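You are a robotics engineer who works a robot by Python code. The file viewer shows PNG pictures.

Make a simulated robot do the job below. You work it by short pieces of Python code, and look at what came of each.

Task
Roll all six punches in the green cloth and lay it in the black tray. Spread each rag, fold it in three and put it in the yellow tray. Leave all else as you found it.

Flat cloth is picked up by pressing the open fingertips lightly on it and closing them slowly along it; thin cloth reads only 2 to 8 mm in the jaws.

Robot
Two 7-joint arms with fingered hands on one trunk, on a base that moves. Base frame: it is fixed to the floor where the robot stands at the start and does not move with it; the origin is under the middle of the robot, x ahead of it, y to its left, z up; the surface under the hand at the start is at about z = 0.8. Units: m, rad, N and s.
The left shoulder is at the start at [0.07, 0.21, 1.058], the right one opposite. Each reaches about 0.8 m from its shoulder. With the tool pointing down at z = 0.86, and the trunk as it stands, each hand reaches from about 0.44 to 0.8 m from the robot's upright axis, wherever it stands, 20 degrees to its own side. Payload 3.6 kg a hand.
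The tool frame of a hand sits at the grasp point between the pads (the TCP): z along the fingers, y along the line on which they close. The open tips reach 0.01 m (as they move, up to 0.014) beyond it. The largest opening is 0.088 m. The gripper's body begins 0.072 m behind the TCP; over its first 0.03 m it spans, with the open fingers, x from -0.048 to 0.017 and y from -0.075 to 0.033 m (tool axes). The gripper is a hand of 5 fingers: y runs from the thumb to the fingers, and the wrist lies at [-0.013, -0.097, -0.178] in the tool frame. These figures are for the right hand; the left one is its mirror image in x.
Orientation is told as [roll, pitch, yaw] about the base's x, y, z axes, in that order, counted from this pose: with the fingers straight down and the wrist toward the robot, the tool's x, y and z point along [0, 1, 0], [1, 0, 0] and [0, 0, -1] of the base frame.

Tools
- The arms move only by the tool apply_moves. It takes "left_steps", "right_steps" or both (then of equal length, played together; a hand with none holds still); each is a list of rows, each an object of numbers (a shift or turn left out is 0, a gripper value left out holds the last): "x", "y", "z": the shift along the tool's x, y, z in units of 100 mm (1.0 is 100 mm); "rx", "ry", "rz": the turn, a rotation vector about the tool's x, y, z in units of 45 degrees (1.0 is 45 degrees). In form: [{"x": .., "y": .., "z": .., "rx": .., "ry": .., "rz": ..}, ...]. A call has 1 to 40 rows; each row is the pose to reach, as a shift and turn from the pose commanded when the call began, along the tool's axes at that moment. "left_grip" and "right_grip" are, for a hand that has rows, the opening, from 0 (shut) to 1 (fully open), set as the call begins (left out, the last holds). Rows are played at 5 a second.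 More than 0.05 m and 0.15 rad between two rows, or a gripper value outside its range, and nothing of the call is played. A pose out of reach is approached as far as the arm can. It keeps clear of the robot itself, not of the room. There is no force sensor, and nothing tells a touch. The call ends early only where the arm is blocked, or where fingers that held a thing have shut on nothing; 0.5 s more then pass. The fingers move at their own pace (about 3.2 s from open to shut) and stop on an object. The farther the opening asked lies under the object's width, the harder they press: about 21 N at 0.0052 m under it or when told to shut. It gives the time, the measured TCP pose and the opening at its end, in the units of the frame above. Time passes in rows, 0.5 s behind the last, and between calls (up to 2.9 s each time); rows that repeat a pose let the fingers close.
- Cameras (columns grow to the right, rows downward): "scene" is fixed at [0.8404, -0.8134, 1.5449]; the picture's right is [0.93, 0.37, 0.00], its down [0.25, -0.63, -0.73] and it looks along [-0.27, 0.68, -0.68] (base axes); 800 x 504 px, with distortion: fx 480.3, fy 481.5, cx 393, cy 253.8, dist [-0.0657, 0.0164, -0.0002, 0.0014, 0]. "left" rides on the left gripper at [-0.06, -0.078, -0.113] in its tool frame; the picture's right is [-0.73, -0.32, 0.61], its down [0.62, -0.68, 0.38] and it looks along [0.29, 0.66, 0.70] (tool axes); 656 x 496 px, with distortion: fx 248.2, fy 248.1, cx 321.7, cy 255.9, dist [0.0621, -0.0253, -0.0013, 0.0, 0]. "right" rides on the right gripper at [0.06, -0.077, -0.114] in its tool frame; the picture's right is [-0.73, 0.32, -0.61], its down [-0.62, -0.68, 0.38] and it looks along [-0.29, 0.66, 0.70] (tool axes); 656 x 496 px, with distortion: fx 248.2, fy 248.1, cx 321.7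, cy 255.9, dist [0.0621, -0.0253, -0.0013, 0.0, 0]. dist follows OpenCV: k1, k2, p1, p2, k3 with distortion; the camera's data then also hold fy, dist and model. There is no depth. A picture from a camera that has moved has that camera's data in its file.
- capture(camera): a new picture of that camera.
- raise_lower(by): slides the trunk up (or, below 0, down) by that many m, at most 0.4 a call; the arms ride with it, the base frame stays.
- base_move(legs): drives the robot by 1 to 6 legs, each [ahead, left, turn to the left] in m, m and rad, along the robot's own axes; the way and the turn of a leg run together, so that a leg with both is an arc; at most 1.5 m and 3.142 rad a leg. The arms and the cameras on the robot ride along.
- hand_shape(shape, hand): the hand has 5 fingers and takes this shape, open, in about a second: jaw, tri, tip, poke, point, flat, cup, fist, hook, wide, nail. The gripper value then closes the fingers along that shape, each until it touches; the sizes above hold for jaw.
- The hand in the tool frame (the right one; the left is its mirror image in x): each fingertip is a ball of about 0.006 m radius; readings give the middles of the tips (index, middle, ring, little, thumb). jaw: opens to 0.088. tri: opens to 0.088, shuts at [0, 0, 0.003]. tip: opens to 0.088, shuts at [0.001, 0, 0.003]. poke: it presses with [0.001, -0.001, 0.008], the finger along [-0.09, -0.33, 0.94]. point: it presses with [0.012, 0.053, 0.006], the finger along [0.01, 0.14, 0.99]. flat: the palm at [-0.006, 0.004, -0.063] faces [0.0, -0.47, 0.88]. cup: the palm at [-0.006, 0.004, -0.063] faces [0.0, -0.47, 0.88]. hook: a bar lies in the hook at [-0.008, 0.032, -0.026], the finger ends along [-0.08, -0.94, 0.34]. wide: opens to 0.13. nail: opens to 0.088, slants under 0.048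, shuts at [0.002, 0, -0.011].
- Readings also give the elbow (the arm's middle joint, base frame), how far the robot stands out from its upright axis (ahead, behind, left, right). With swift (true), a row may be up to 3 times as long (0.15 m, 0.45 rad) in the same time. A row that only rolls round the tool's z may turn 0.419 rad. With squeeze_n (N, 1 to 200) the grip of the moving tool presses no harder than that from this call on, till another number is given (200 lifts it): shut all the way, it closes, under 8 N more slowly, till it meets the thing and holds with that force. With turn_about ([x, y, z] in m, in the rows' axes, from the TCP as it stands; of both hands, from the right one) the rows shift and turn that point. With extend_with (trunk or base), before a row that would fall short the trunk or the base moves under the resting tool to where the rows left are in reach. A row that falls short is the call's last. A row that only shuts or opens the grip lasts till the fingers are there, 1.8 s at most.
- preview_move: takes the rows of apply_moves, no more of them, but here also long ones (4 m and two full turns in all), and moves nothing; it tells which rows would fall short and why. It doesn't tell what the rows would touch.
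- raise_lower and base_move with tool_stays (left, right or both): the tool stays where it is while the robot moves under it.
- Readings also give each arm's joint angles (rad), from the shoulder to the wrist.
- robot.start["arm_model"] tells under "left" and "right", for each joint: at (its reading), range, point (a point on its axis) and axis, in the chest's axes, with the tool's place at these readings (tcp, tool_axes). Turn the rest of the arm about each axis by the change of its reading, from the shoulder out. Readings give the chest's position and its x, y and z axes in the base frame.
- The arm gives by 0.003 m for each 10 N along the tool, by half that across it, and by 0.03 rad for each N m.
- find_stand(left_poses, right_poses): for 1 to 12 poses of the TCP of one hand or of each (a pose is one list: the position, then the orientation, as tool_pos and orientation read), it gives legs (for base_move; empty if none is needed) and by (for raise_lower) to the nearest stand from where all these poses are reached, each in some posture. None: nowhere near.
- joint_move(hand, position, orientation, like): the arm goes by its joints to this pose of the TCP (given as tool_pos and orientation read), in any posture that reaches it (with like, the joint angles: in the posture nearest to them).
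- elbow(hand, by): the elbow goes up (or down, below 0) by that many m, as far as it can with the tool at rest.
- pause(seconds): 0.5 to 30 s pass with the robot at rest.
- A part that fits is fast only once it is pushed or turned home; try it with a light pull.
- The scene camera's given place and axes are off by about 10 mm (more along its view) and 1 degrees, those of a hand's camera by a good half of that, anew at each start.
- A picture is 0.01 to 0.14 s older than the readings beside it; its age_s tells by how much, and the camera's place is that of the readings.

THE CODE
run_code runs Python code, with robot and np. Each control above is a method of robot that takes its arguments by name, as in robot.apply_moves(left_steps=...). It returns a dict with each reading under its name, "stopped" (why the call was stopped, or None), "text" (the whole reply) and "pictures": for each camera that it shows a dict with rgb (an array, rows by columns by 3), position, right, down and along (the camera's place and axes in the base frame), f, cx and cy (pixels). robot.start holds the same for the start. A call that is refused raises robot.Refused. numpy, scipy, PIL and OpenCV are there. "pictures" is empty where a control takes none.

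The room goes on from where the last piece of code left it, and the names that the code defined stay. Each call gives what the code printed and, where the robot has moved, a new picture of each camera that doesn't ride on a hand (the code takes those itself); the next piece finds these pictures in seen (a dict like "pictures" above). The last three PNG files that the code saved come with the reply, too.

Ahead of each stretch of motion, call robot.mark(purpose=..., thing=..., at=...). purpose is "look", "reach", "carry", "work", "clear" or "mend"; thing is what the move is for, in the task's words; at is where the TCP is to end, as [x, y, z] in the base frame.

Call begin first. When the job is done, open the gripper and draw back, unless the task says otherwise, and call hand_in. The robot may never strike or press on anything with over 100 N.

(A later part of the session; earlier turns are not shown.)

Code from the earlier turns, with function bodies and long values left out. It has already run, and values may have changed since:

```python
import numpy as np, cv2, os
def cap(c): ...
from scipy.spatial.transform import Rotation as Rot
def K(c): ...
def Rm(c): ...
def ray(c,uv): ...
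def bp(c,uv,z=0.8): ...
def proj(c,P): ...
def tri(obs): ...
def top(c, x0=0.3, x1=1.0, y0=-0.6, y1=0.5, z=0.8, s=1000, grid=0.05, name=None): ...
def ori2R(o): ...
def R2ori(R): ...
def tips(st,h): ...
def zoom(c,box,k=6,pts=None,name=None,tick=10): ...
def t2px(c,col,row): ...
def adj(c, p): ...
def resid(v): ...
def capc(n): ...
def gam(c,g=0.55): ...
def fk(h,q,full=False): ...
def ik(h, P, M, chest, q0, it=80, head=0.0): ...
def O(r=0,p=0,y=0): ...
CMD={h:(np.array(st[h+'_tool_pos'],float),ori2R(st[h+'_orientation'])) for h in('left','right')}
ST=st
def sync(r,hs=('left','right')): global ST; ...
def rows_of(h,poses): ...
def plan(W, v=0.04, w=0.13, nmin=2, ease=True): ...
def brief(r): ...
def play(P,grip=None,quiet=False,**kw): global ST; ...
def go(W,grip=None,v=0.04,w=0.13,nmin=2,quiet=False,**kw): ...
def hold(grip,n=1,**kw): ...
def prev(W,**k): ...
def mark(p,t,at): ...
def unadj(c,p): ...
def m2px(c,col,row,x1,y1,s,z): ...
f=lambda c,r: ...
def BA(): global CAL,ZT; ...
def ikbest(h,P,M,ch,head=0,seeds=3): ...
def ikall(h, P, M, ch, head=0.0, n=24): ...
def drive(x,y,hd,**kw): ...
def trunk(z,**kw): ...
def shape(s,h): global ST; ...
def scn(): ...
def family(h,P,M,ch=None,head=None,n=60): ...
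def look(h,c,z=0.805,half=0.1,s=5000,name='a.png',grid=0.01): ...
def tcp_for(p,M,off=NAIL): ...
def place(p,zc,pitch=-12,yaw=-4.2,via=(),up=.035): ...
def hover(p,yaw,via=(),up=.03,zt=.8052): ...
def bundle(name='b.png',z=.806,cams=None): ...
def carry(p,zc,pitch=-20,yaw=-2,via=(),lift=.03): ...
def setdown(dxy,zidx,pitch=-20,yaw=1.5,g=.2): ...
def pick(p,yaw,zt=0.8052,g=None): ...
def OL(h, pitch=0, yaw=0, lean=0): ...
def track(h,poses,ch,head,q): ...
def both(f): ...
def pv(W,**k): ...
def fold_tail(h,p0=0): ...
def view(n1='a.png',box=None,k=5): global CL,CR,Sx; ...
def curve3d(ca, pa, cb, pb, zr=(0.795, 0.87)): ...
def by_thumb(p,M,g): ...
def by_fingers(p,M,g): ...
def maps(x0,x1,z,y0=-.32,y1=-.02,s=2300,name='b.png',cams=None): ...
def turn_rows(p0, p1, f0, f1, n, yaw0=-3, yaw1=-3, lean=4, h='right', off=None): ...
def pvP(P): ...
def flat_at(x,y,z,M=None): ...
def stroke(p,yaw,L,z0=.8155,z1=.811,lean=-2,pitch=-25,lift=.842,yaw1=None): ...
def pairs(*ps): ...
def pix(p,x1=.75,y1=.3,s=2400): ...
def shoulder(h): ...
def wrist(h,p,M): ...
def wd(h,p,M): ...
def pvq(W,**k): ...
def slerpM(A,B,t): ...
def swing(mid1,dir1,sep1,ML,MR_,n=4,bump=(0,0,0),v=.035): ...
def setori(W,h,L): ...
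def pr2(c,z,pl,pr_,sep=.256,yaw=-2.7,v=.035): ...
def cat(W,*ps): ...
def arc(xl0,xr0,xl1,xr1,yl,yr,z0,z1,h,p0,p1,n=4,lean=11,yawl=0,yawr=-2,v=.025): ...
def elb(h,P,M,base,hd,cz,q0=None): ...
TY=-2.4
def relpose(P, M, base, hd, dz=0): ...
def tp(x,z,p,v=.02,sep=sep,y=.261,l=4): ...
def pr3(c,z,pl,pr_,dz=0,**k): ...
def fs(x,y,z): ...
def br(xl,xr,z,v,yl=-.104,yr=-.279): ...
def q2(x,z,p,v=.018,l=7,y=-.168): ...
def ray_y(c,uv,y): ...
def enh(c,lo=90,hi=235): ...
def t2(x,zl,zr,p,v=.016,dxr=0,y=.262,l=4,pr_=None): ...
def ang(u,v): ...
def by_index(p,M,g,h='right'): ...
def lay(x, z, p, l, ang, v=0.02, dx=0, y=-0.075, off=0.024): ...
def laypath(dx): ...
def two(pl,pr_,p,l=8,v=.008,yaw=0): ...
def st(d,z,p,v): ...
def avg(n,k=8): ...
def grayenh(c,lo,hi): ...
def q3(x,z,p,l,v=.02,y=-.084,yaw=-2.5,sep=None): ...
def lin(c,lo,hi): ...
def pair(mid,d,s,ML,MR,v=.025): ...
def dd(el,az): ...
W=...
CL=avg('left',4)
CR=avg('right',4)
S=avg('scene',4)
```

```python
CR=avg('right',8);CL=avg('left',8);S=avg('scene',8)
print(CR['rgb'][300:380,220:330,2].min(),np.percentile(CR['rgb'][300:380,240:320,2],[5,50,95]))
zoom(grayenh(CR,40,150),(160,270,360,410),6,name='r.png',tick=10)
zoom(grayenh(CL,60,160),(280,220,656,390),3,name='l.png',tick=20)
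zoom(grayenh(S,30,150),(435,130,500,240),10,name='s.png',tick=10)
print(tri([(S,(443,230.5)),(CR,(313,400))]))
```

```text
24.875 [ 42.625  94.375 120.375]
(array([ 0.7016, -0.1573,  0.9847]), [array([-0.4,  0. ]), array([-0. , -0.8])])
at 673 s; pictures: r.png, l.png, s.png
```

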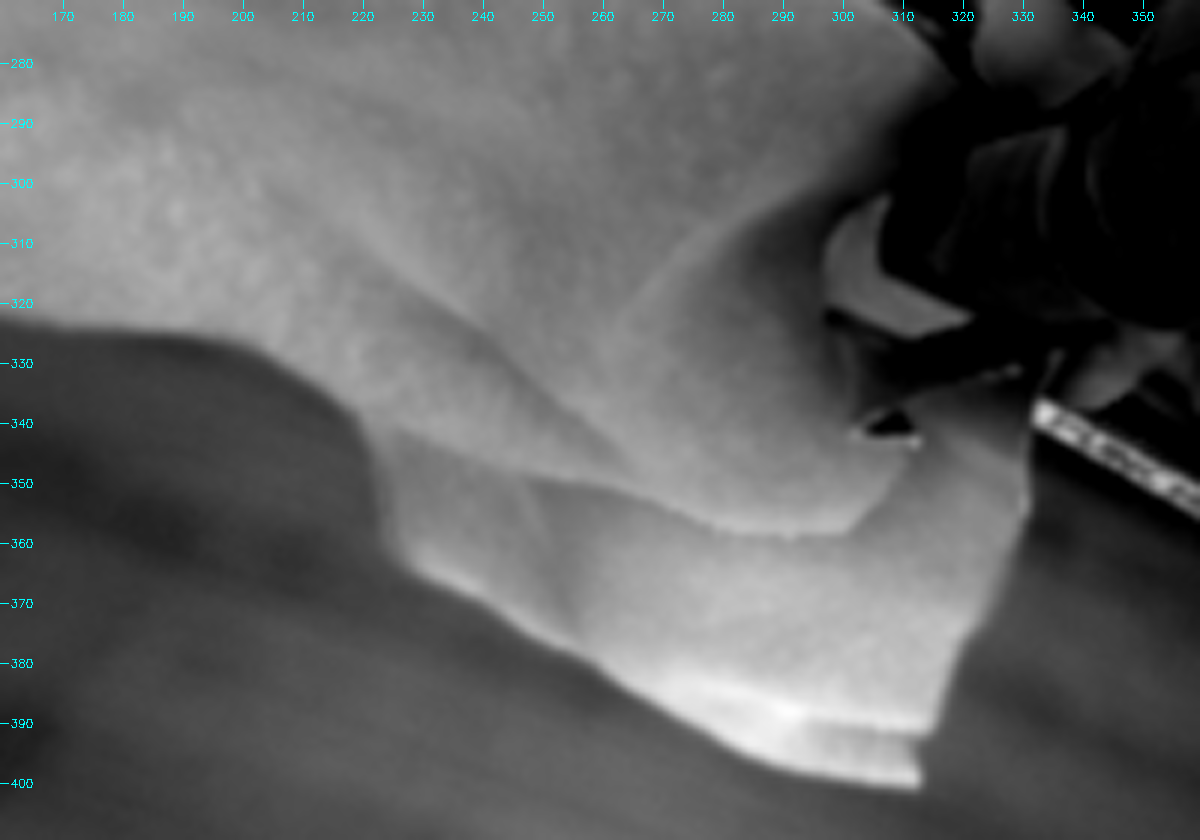

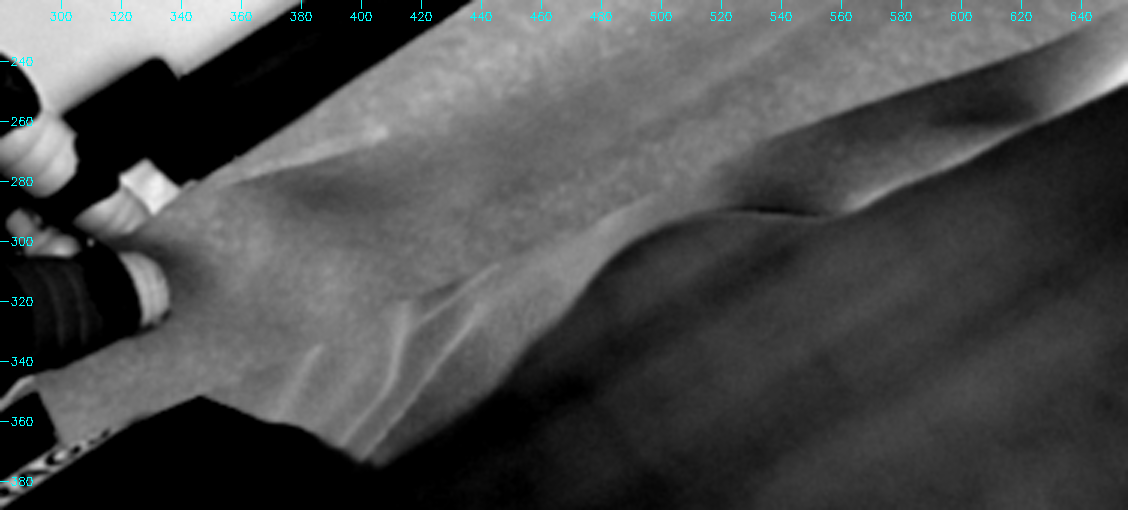

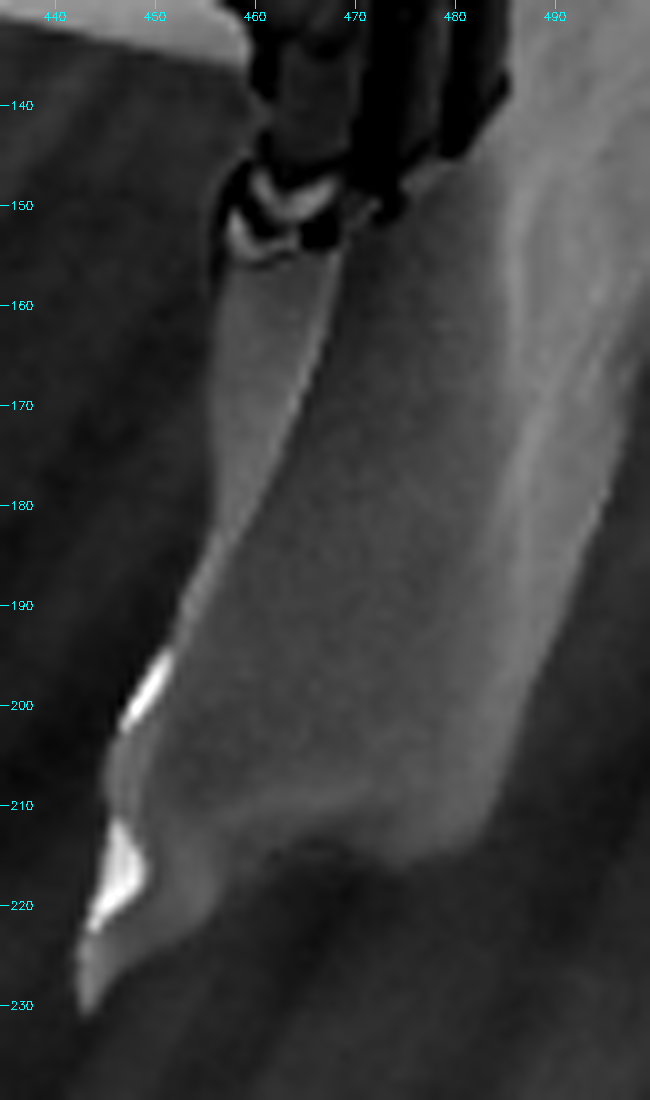

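```python
pl=CMD['left'][0];pr=CMD['right'][0];a=(pl-pr)/np.linalg.norm(pl-pr);nrm=np.array([a[1],-a[0],0])
def onplane(c,uv,off=0):
    d=ray(c,uv)[0];o=np.array(c['position']);t=((pr+nrm*off)-o)@nrm/(d@nrm);p=o+t*d
    return np.round([(p-pr)@a,p[2]-pr[2]],3)
for uv in [(301,358),(312,343),(280,358),(260,351),(225,341),(200,327),(130,318),(92,305),(70,290),(45,260),(0,215),(313,400),(228,365)]:
    print('R',uv,[onplane(CR,uv,o) for o in (0,-.01,-.02)])
for uv in [(292,345),(302,368),(345,352),(405,375),(445,350),(490,302),(520,290),(560,291),(655,247),(540,265),(640,228)]:
    print('L',uv,[onplane(CL,uv,o) for o in (0,-.01,-.02)])
for uv in [(443,230),(455,221),(465,214),(476,216),(483,211),(493,184),(503,152)]:
    print('S',uv,[onplane(S,uv,o) for o in (.01,0,-.01)])
```

```text
R (301, 358) [array([-0.019, -0.09 ]), array([-0.014, -0.062]), array([-0.009, -0.034])]
R (312, 343) [array([-0.016, -0.052]), array([-0.012, -0.029]), array([-0.007, -0.005])]
R (280, 358) [array([-0.005, -0.115]), array([-0.002, -0.084]), array([ 0.001, -0.053])]
R (260, 351) [array([ 0.015, -0.123]), array([ 0.015, -0.091]), array([ 0.016, -0.059])]
R (225, 341) [array([ 0.05 , -0.144]), array([ 0.047, -0.109]), array([ 0.043, -0.074])]
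R (200, 327) [array([ 0.078, -0.139]), array([ 0.071, -0.105]), array([ 0.063, -0.071])]
R (130, 318) [array([ 0.171, -0.227]), array([ 0.152, -0.182]), array([ 0.133, -0.137])]
R (92, 305) [array([ 0.227, -0.252]), array([ 0.201, -0.203]), array([ 0.175, -0.155])]
R (70, 290) [array([ 0.249, -0.232]), array([ 0.22 , -0.186]), array([ 0.191, -0.14 ])]
R (45, 260) [array([ 0.249, -0.166]), array([ 0.22 , -0.128]), array([ 0.191, -0.091])]
R (0, 215) [array([ 0.263, -0.109]), array([ 0.232, -0.079]), array([ 0.202, -0.048])]
R (313, 400) [array([-0.07 , -0.192]), array([-0.058, -0.151]), array([-0.047, -0.11 ])]
R (228, 365) [array([ 0.04 , -0.225]), array([ 0.037, -0.18 ]), array([ 0.035, -0.135])]
L (292, 345) [array([ 0.271, -0.032]), array([ 0.264, -0.011]), array([0.256, 0.01 ])]
L (302, 368) [array([ 0.283, -0.073]), array([ 0.274, -0.047]), array([ 0.265, -0.02 ])]
L (345, 352) [array([ 0.25 , -0.085]), array([ 0.245, -0.057]), array([ 0.241, -0.029])]
L (405, 375) [array([ 0.216, -0.254]), array([ 0.216, -0.202]), array([ 0.217, -0.15 ])]
L (445, 350) [array([ 0.16 , -0.229]), array([ 0.168, -0.181]), array([ 0.177, -0.132])]
L (490, 302) [array([ 0.118, -0.138]), array([ 0.132, -0.103]), array([ 0.147, -0.067])]
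L (520, 290) [array([ 0.087, -0.146]), array([ 0.106, -0.109]), array([ 0.125, -0.072])]
L (560, 291) [array([ 0.021, -0.217]), array([ 0.049, -0.17 ]), array([ 0.078, -0.123])]
L (655, 247) [array([-0.105, -0.237]), array([-0.059, -0.188]), array([-0.013, -0.138])]
L (540, 265) [array([ 0.08 , -0.109]), array([ 0.1  , -0.077]), array([ 0.12 , -0.046])]
L (640, 228) [array([-0.026, -0.143]), array([ 0.009, -0.106]), array([ 0.044, -0.07 ])]
S (443, 230) [array([-0.107, -0.111]), array([-0.08 , -0.135]), array([-0.053, -0.159])]
S (455, 221) [array([-0.05 , -0.132]), array([-0.02 , -0.157]), array([ 0.009, -0.182])]
S (465, 214) [array([ 0.004, -0.153]), array([ 0.036, -0.179]), array([ 0.068, -0.205])]
S (476, 216) [array([ 0.082, -0.212]), array([ 0.118, -0.241]), array([ 0.153, -0.27 ])]
S (483, 211) [array([ 0.131, -0.233]), array([ 0.169, -0.262]), array([ 0.207, -0.292])]
S (493, 184) [array([ 0.177, -0.189]), array([ 0.217, -0.217]), array([ 0.257, -0.244])]
S (503, 152) [array([ 0.214, -0.129]), array([ 0.256, -0.153]), array([ 0.298, -0.178])]
at 673 s; pictures: none, as the robot has not moved
```

```python
SEP=.245
hov=pr2((.895,.261),1.075,(-18,TY,6),(-18,TY,6),sep=SEP,yaw=TY)
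E={h:relpose(hov[h][0],hov[h][1],(.38,-.04),12,-.095)+(.025,) for h in hov}
W=cat({},E)
print(pvq(W,w=.08),[wd(h,*E[h][:2]) for h in E])
def elb_after(h,base,hd):
    bx,by,bh=ST['robot x, y, heading'];e=np.array(ST[h+'_elbow'])-[bx,by,0]
    return Rot.from_euler('z',np.radians(hd)-bh).apply(e)+[base[0],base[1],0]
```

```text
(True, 7, 'every row is in reach') [np.float64(0.4231662154280271), np.float64(0.42448107942861246)]
at 673 s; pictures: scene
```

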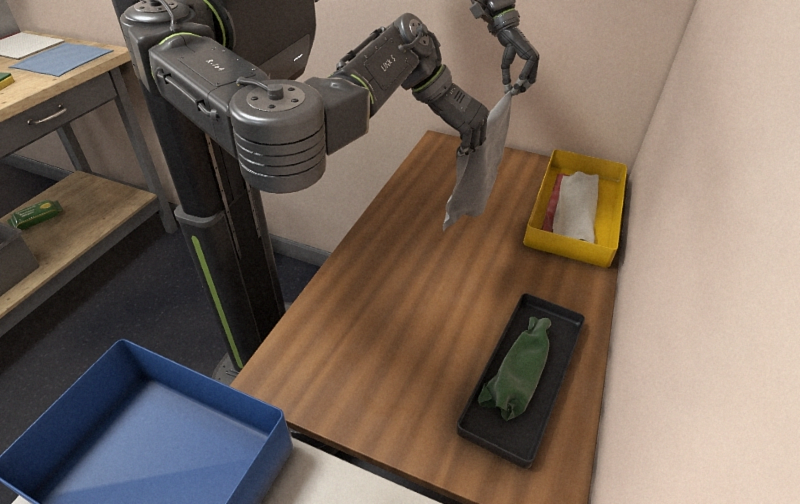

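```python
mark('carry','grey rag',[.895,.261,1.075])
go(W,w=.08)
print(elb_after('left',(.38,-.04),12),elb_after('right',(.38,-.04),12))
```

```text
t=675.0 stopped=None
 l [0.8309 0.221  1.1706] ori[ -6.  -18.2 -14.3] w=0.0006 el[0.43 0.4  1.36] q[ 2.01  1.22 -2.14  1.79  1.35 -0.44  0.52]
 r [ 0.7714 -0.0159  1.17  ] ori[  6.1 -17.8 -13.9] w=0.0000 el[ 0.59 -0.28  1.43] q[ 1.99  0.02 -2.01  1.78  0.97 -1.41  2.17] 
 chest [0.2397, -0.0854, 1.3186] base [0.236, -0.0881, 0.006]
[0.4698 0.48   1.359 ] [ 0.7668 -0.1531  1.433 ]
at 675 s; pictures: scene
```

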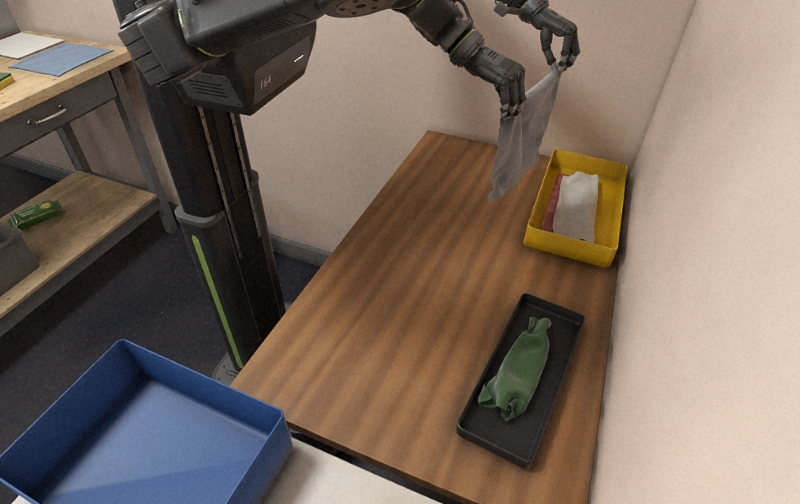

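```python
r=robot.elbow(hand='left',by=-.2);ST=r;brief(r)
print(elb_after('left',(.38,-.04),12));print(r['text'][:300])
```

```text
t=678.1 stopped=None
 l [0.8304 0.2219 1.1695] ori[ -6.2 -18.1 -14.1] w=0.0006 el[0.45 0.35 1.16] q[ 0.59  0.84 -0.18  1.79  1.01 -1.18  0.11]
 r [ 0.7712 -0.0159  1.17  ] ori[  6.1 -17.8 -13.9] w=0.0000 el[ 0.59 -0.28  1.43] q[ 1.99  0.02 -2.01  1.78  0.96 -1.41  2.17] 
 chest [0.24, -0.0855, 1.3199] base [0.236, -0.0881, 0.006]
[0.4978 0.4286 1.162 ]
t: 678.1
left_tool_pos: [0.8304, 0.2219, 1.1695]
left_orientation: [-0.108, -0.316, -0.246]
left_width: 0.0006
left_shape: jaw
left_fingertips: [[-0.0044, 0.0031, 0.0041], [0.009, 0.0061, 0.0035], [0.0226, -0.0015, -0.0006], [0.0364, 0.0003, -0.0108], [-0.0014, -0.0087, 0.0027]]
left_joint angles: [
at 678 s; pictures: scene
```

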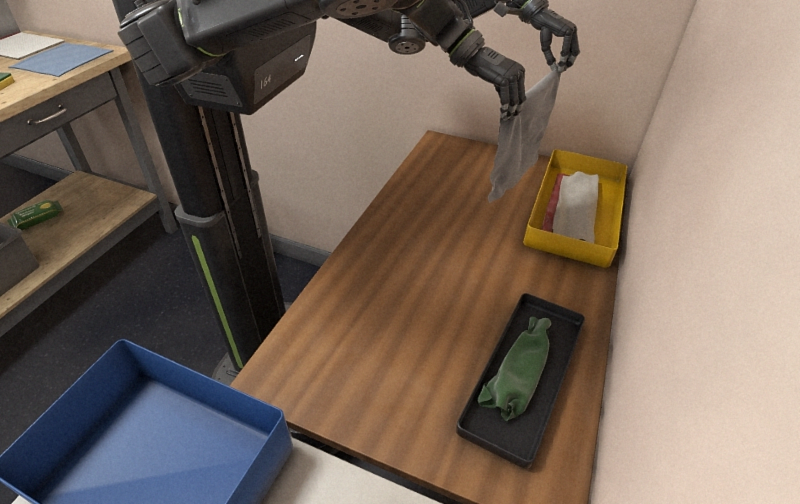

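```python
drive(.38,-.04,12)
r=trunk(1.225);brief(r)
```

```text
t=680.3 stopped=None
 l [0.8999 0.3834 1.1694] ori[ -6.1 -18.1  -2.5] w=0.0006 el[0.5  0.43 1.16] q[ 0.6   0.84 -0.18  1.79  1.01 -1.18  0.11]
 r [0.8891 0.1391 1.169 ] ori[  6.  -17.7  -2.3] w=0.0000 el[ 0.76 -0.15  1.43] q[ 1.99  0.02 -2.01  1.78  0.97 -1.41  2.17] 
 chest [0.3826, -0.0357, 1.3198] base [0.3763, -0.0419, 0.205]
t=682.2 stopped=None
 l [0.8987 0.3819 1.0763] ori[ -6.  -18.2  -2.6] w=0.0006 el[0.5  0.43 1.07] q[ 0.6   0.84 -0.19  1.79  1.01 -1.18  0.12]
 r [0.8877 0.1378 1.0756] ori[  6.1 -17.8  -2.3] w=0.0000 el[ 0.76 -0.15  1.34] q[ 1.99  0.02 -2.01  1.78  0.96 -1.41  2.17] 
 chest [0.3808, -0.0372, 1.2255] base [0.3763, -0.0419, 0.205]
at 682 s; pictures: scene
```

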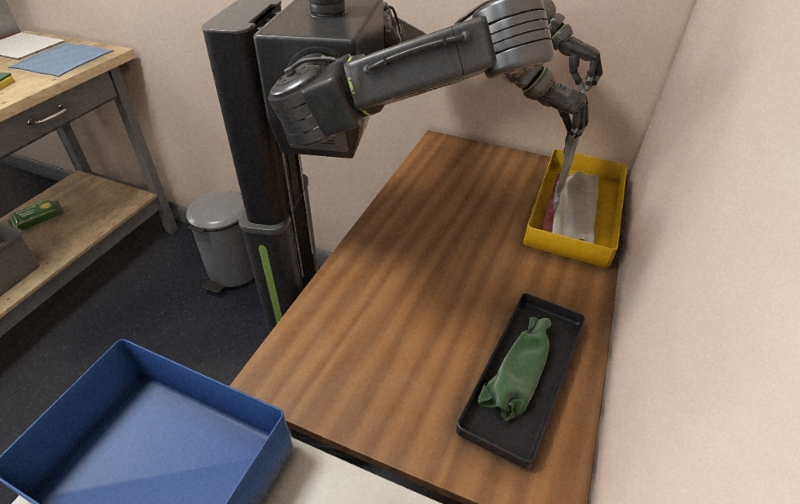

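```python
view(box=(500,60,660,280),k=5)
print(CMD)
```

```text
{'left': (array([0.8987, 0.3819, 1.0763]), array([[ 0.0775,  0.9489,  0.3059],
       [ 0.992 , -0.0427, -0.1187],
       [-0.0996,  0.3127, -0.9446]])), 'right': (array([0.8877, 0.1378, 1.0756]), array([[ 0.0074,  0.9513,  0.3083],
       [ 0.9949, -0.0381,  0.0935],
       [ 0.1007,  0.306 , -0.9467]]))}
at 683 s; pictures: a.png, s.png
```

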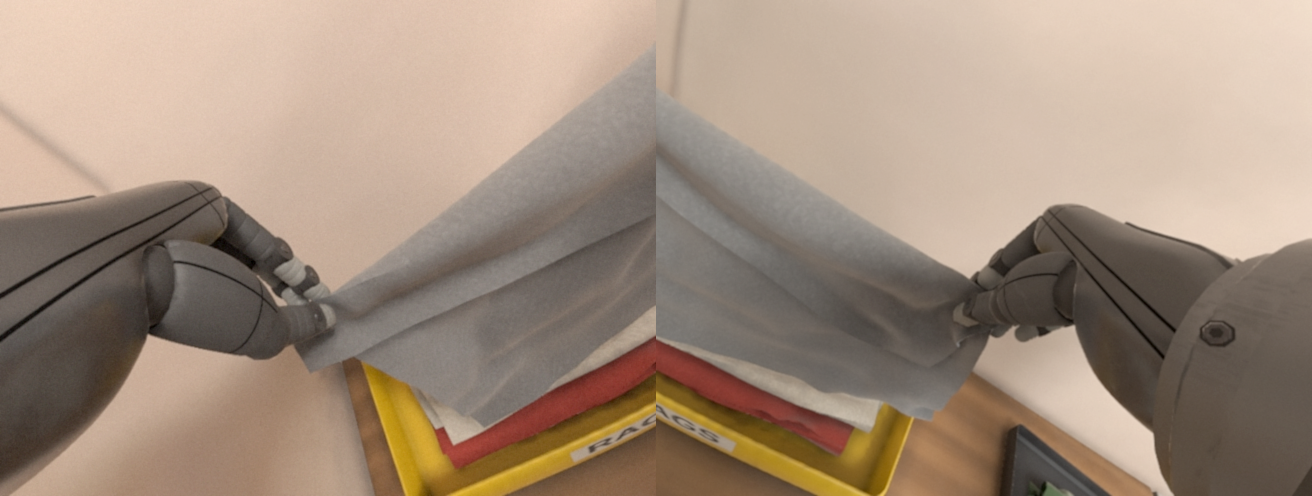

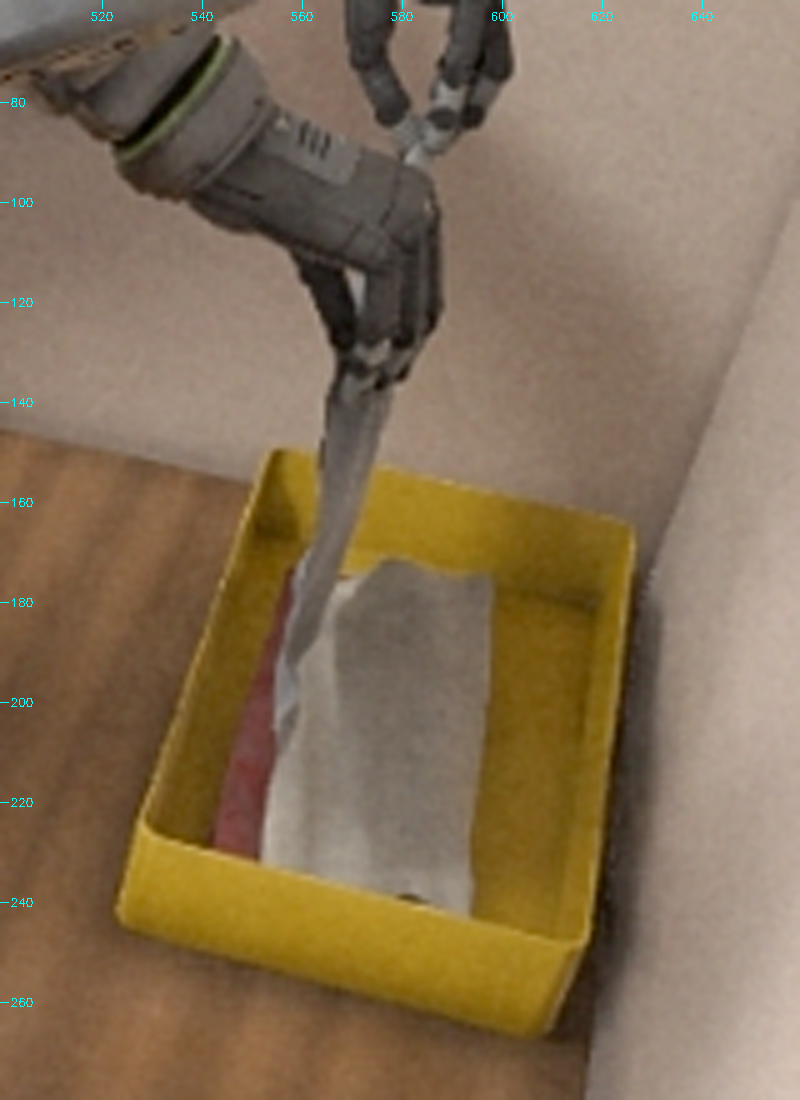

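```python
CL=avg('left',5);CR=avg('right',5);S=avg('scene',4)
zoom(gam(CL,.7),(280,120,656,480),3,name='l.png',tick=20)
zoom(gam(CR,.65),(0,140,376,490),3,name='r.png',tick=20)
zoom(gam(S,.7),(535,110,610,230),9,name='s.png',tick=10)
```

```text
at 683 s; pictures: l.png, r.png, s.png
```

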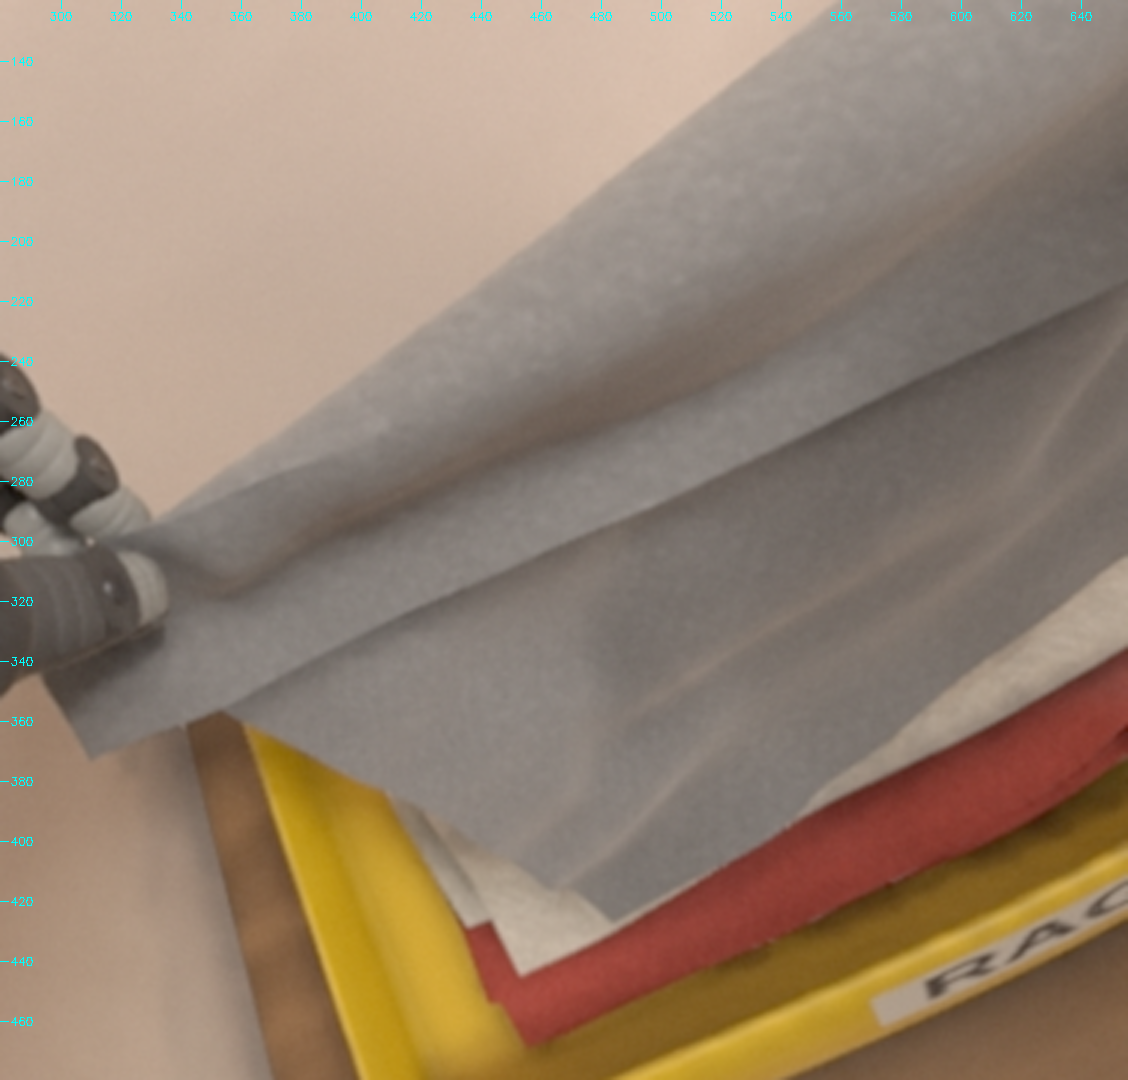

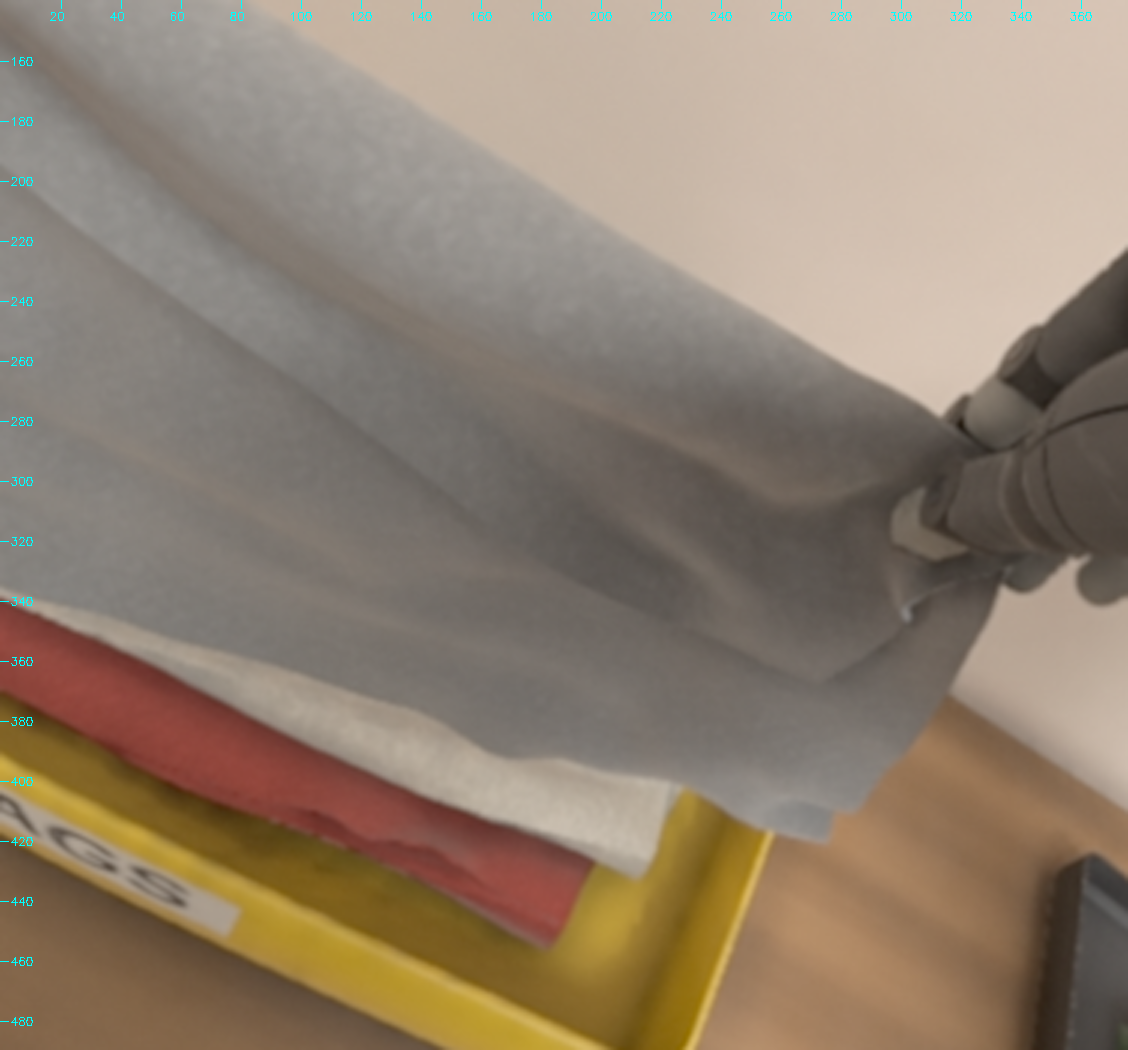

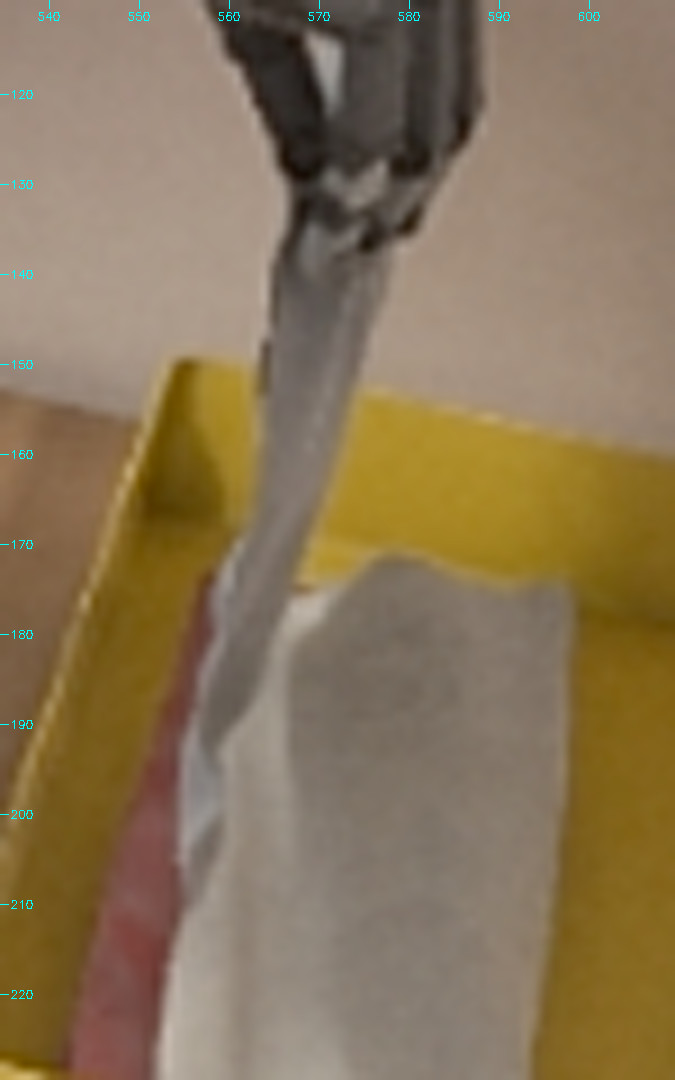

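```python
pl=CMD['left'][0];pr=CMD['right'][0];a=(pl-pr)/np.linalg.norm(pl-pr);nrm=np.array([a[1],-a[0],0])
flapR=[(275,366),(230,350),(180,326),(110,273),(60,240),(0,193)]
flapL=[(310,373),(352,356),(420,321),(500,286),(580,248),(655,213)]
botR=[(276,421),(250,415),(222,400),(180,393),(140,378),(80,358),(0,336)]
botL=[(484,427),(520,405),(548,390),(590,352),(655,305)]
for n,c,L in (('flapR',CR,flapR),('flapL',CL,flapL),('botR',CR,botR),('botL',CL,botL)):
    print(n)
    for uv in L: print('  ',uv,[onplane(c,uv,o) for o in (0.005,0,-.005)])
print(tri([(S,(555.5,210)),(CR,(276,421))]))
```

```text
flapR
   (275, 366) [array([-0.016, -0.077]), array([-0.014, -0.07 ]), array([-0.011, -0.062])]
   (230, 350) [array([ 0.019, -0.089]), array([ 0.02 , -0.081]), array([ 0.021, -0.073])]
   (180, 326) [array([ 0.059, -0.094]), array([ 0.058, -0.086]), array([ 0.058, -0.078])]
   (110, 273) [array([ 0.115, -0.081]), array([ 0.112, -0.074]), array([ 0.109, -0.066])]
   (60, 240) [array([ 0.148, -0.078]), array([ 0.143, -0.071]), array([ 0.139, -0.063])]
   (0, 193) [array([ 0.185, -0.07 ]), array([ 0.179, -0.063]), array([ 0.173, -0.056])]
flapL
   (310, 373) [array([ 0.286, -0.051]), array([ 0.282, -0.045]), array([ 0.278, -0.039])]
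   (352, 356) [array([ 0.257, -0.059]), array([ 0.254, -0.053]), array([ 0.251, -0.046])]
   (420, 321) [array([ 0.207, -0.065]), array([ 0.207, -0.058]), array([ 0.206, -0.051])]
   (500, 286) [array([ 0.157, -0.075]), array([ 0.159, -0.068]), array([ 0.161, -0.061])]
   (580, 248) [array([ 0.11 , -0.082]), array([ 0.114, -0.074]), array([ 0.119, -0.067])]
   (655, 213) [array([ 0.068, -0.09 ]), array([ 0.074, -0.082]), array([ 0.081, -0.074])]
botR
   (276, 421) [array([-0.061, -0.145]), array([-0.056, -0.135]), array([-0.052, -0.125])]
   (250, 415) [array([-0.039, -0.158]), array([-0.035, -0.147]), array([-0.032, -0.137])]
   (222, 400) [array([-0.009, -0.159]), array([-0.006, -0.148]), array([-0.004, -0.137])]
   (180, 393) [array([ 0.025, -0.183]), array([ 0.026, -0.171]), array([ 0.027, -0.159])]
   (140, 378) [array([ 0.062, -0.192]), array([ 0.061, -0.18 ]), array([ 0.061, -0.168])]
   (80, 358) [array([ 0.115, -0.21 ]), array([ 0.112, -0.197]), array([ 0.109, -0.184])]
   (0, 336) [array([ 0.186, -0.247]), array([ 0.18 , -0.233]), array([ 0.174, -0.218])]
botL
   (484, 427) [array([ 0.224, -0.255]), array([ 0.223, -0.239]), array([ 0.222, -0.223])]
   (520, 405) [array([ 0.184, -0.244]), array([ 0.185, -0.229]), array([ 0.186, -0.214])]
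   (548, 390) [array([ 0.156, -0.241]), array([ 0.158, -0.226]), array([ 0.161, -0.211])]
   (590, 352) [array([ 0.115, -0.21 ]), array([ 0.119, -0.196]), array([ 0.123, -0.182])]
   (655, 305) [array([ 0.064, -0.191]), array([ 0.07 , -0.178]), array([ 0.077, -0.165])]
(array([0.895 , 0.0726, 0.9201]), [array([-0.1,  0. ]), array([ 0.1, -0.2])])
at 683 s; pictures: none, as the robot has not moved
```

```python
mark('mend','grey rag',[.77,.1,1.17])
trunk(1.32)
drive(.215,-.07,0)
```

```text
t=687.2 stopped=None
 l [0.8114 0.2376 1.1709] ori[ -6.  -18.2 -14.5] w=0.0006 el[0.43 0.37 1.16] q[ 0.6   0.84 -0.18  1.79  1.01 -1.18  0.12]
 r [0.7506 0.0007 1.1706] ori[  6.2 -17.9 -14.2] w=0.0000 el[ 0.57 -0.26  1.43] q[ 1.99  0.02 -2.01  1.78  0.96 -1.41  2.17] 
 chest [0.2187, -0.066, 1.3193] base [0.2202, -0.0653, 0.002]
at 687 s; pictures: scene
```

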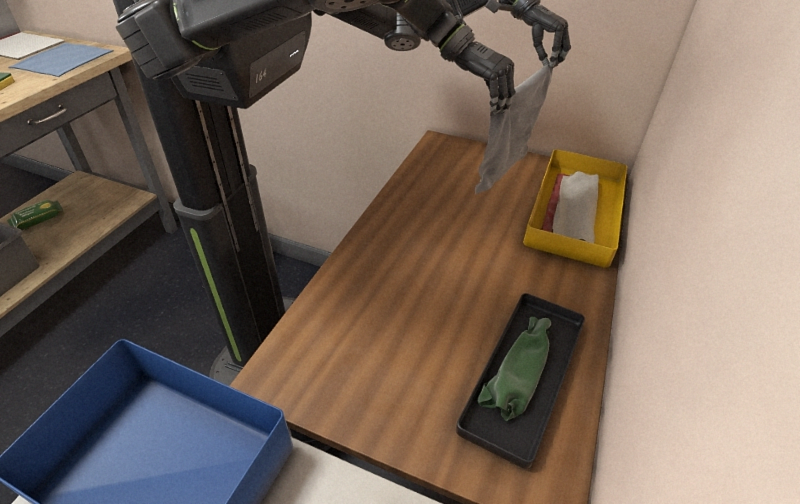

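```python
def lr(pl,pr_,p,l,v,yaw=0,s=.244):
    pl=np.array(pl,float);pr_=np.array(pr_,float);m=(pl+pr_)/2;d=pl-pr_;d/=np.linalg.norm(d)
    return {'left':(m+d*s/2,OL('left',p,yaw,l),v),'right':(m-d*s/2,OL('right',p,yaw,l),v)}
W=cat({},lr((.68,.135,1.115),(.655,-.105,1.085),-14,14,.035,-6),
 lr((.57,.07,1.045),(.57,-.17,.995),-8,18,.025,0),
 lr((.575,.062,1.003),(.575,-.178,.958),-5,16,.014,0),
 lr((.665,.06,.92),(.65,-.18,.89),-2,12,.022,-3),
 lr((.748,.06,.848),(.715,-.182,.838),0,9,.02,-7),
 lr((.782,.06,.824),(.742,-.182,.822),0,8,.012,-9))
print(pvq(W,w=.1))
for h in W: print([round(wd(h,p,M),3) for p,M,v in W[h]])
```

```text
(False, 30, 'left hand would fall short: row 8, 9, 10, 11, 12, 13, 14, 15 (row 8: joint 4 at its end (1 is at the shoulder); short by 0.018 m and 0.017 rad; another posture of the arm')
[np.float64(0.279), np.float64(0.206), np.float64(0.238), np.float64(0.363), np.float64(0.476), np.float64(0.518)]
[np.float64(0.28), np.float64(0.244), np.float64(0.273), np.float64(0.372), np.float64(0.455), np.float64(0.486)]
at 690 s; pictures: scene
```

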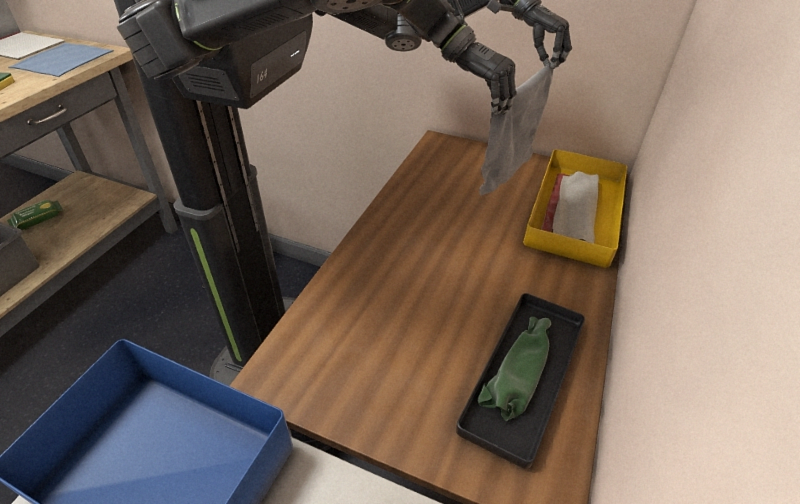

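```python
W=cat({},lr((.70,.115,1.11),(.675,-.125,1.08),-10,14,.035,-6),
 lr((.60,.03,1.04),(.595,-.21,.99),2,16,.025,0),
 lr((.598,.022,1.002),(.595,-.218,.957),3,15,.014,0),
 lr((.682,.02,.92),(.667,-.22,.89),2,12,.022,-3),
 lr((.765,.02,.848),(.732,-.222,.838),0,9,.02,-7),
 lr((.797,.02,.824),(.757,-.222,.822),0,8,.012,-9))
print(pvq(W,w=.1))
for h in W: print([round(wd(h,p,M),3) for p,M,v in W[h]])
```

```text
(True, 29, 'every row is in reach')
[np.float64(0.303), np.float64(0.253), np.float64(0.273), np.float64(0.386), np.float64(0.493), np.float64(0.533)]
[np.float64(0.295), np.float64(0.27), np.float64(0.292), np.float64(0.385), np.float64(0.464), np.float64(0.493)]
at 690 s; pictures: scene
```

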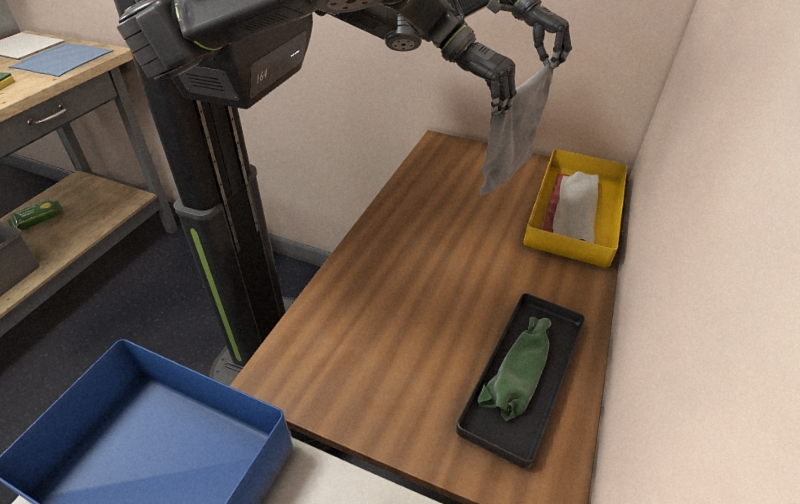

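```python
mark('mend','grey rag',[.777,-.1,.823])
go(W,w=.1)
view(box=(370,180,560,360),k=5)
```

```text
t=696.7 stopped=None
 l [0.7984 0.0191 0.8237] ori[-7.9  0.  -8.8] w=0.0006 el[0.5  0.24 1.12] q[ 0.82  0.43 -1.4   1.18  0.5  -0.64  1.01]
 r [ 0.7583 -0.2228  0.8217] ori[ 8.  -0.1 -8.9] w=0.0000 el[ 0.54 -0.42  1.2 ] q[ 1.2   0.54 -2.13  1.43  0.3  -0.72  2.03] 
 chest [0.221, -0.0679, 1.3186] base [0.2202, -0.0653, 0.002]
at 697 s; pictures: scene, a.png, s.png
```

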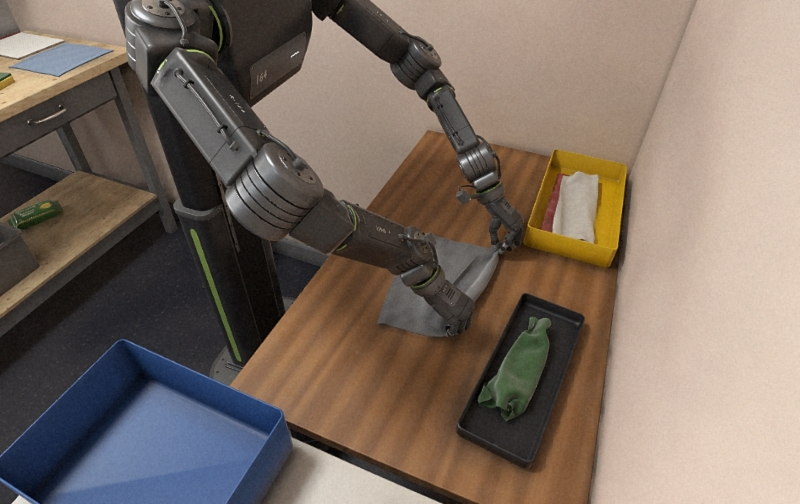

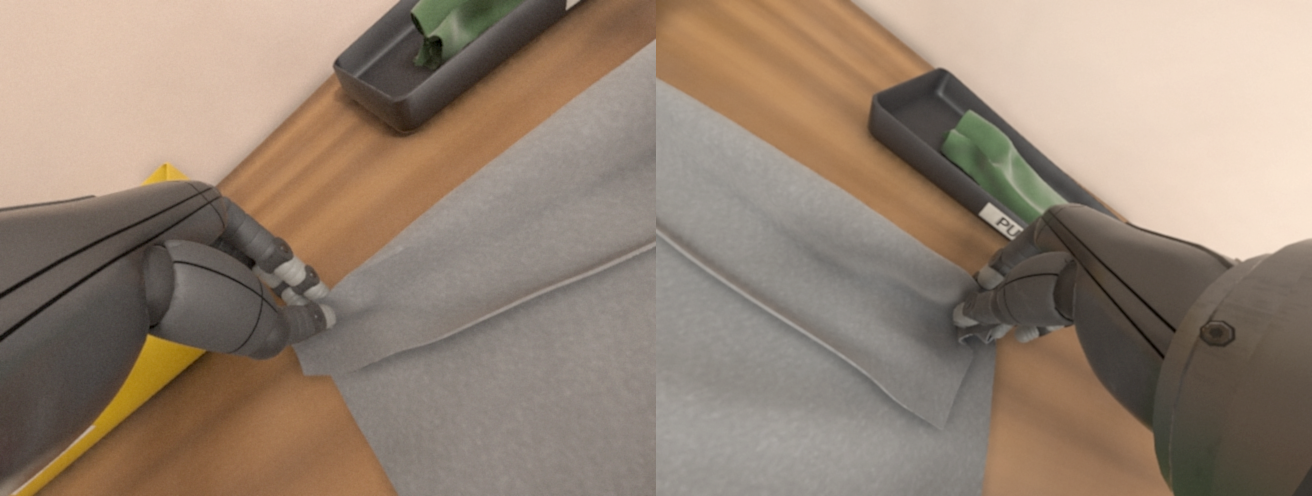

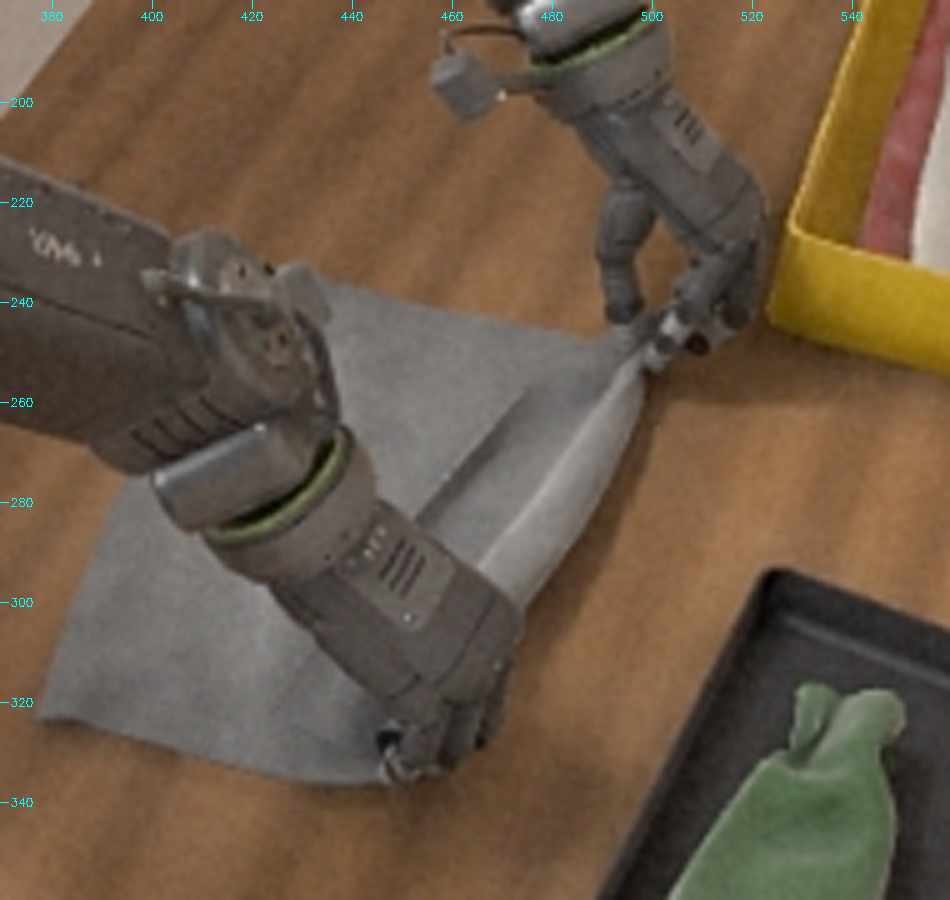

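```python
S=avg('scene',3)
for n,c,uv,z in [('D',S,(378,323),.803),('side',S,(410,329.5),.803),('side',S,(440,336),.803),('CDmid',S,(394,277),.803),('Lside',S,(434,236),.803),('Lside',S,(490,247),.803),
  ('A',CR,(289,430),.808),('flap',CR,(210,370),.81),('flap',CR,(100,300),.81),('flap',CR,(0,235),.81),('Rside',CR,(338,380),.803),('Rside',CR,(327,494),.803),
  ('B',CL,(303,375),.808),('flapL',CL,(355,373),.808),('flapL',CL,(440,340),.81),('flapL',CL,(655,243),.81),('Lside',CL,(335,378),.803),('Lside',CL,(397,494),.803)]:
    print(n,np.round(bp(c,uv,z),3))
zoom(gam(CR,.75),(180,240,400,496),4,name='r.png',tick=20)
zoom(gam(CL,.75),(260,240,480,496),4,name='l.png',tick=20)
```

```text
D [ 0.614 -0.264  0.803]
side [ 0.679 -0.257  0.803]
side [ 0.739 -0.251  0.803]
CDmid [ 0.6   -0.134  0.803]
Lside [0.642 0.028 0.803]
Lside [0.775 0.037 0.803]
A [ 0.698 -0.231  0.808]
flap [ 0.711 -0.184  0.81 ]
flap [ 0.723 -0.129  0.81 ]
flap [ 0.733 -0.085  0.81 ]
Rside [ 0.729 -0.258  0.803]
Rside [ 0.678 -0.261  0.803]
B [0.779 0.048 0.808]
flapL [0.763 0.023 0.808]
flapL [ 0.751 -0.016  0.81 ]
flapL [ 0.732 -0.092  0.81 ]
Lside [0.769 0.035 0.803]
Lside [0.722 0.035 0.803]
at 697 s; pictures: r.png, l.png
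```

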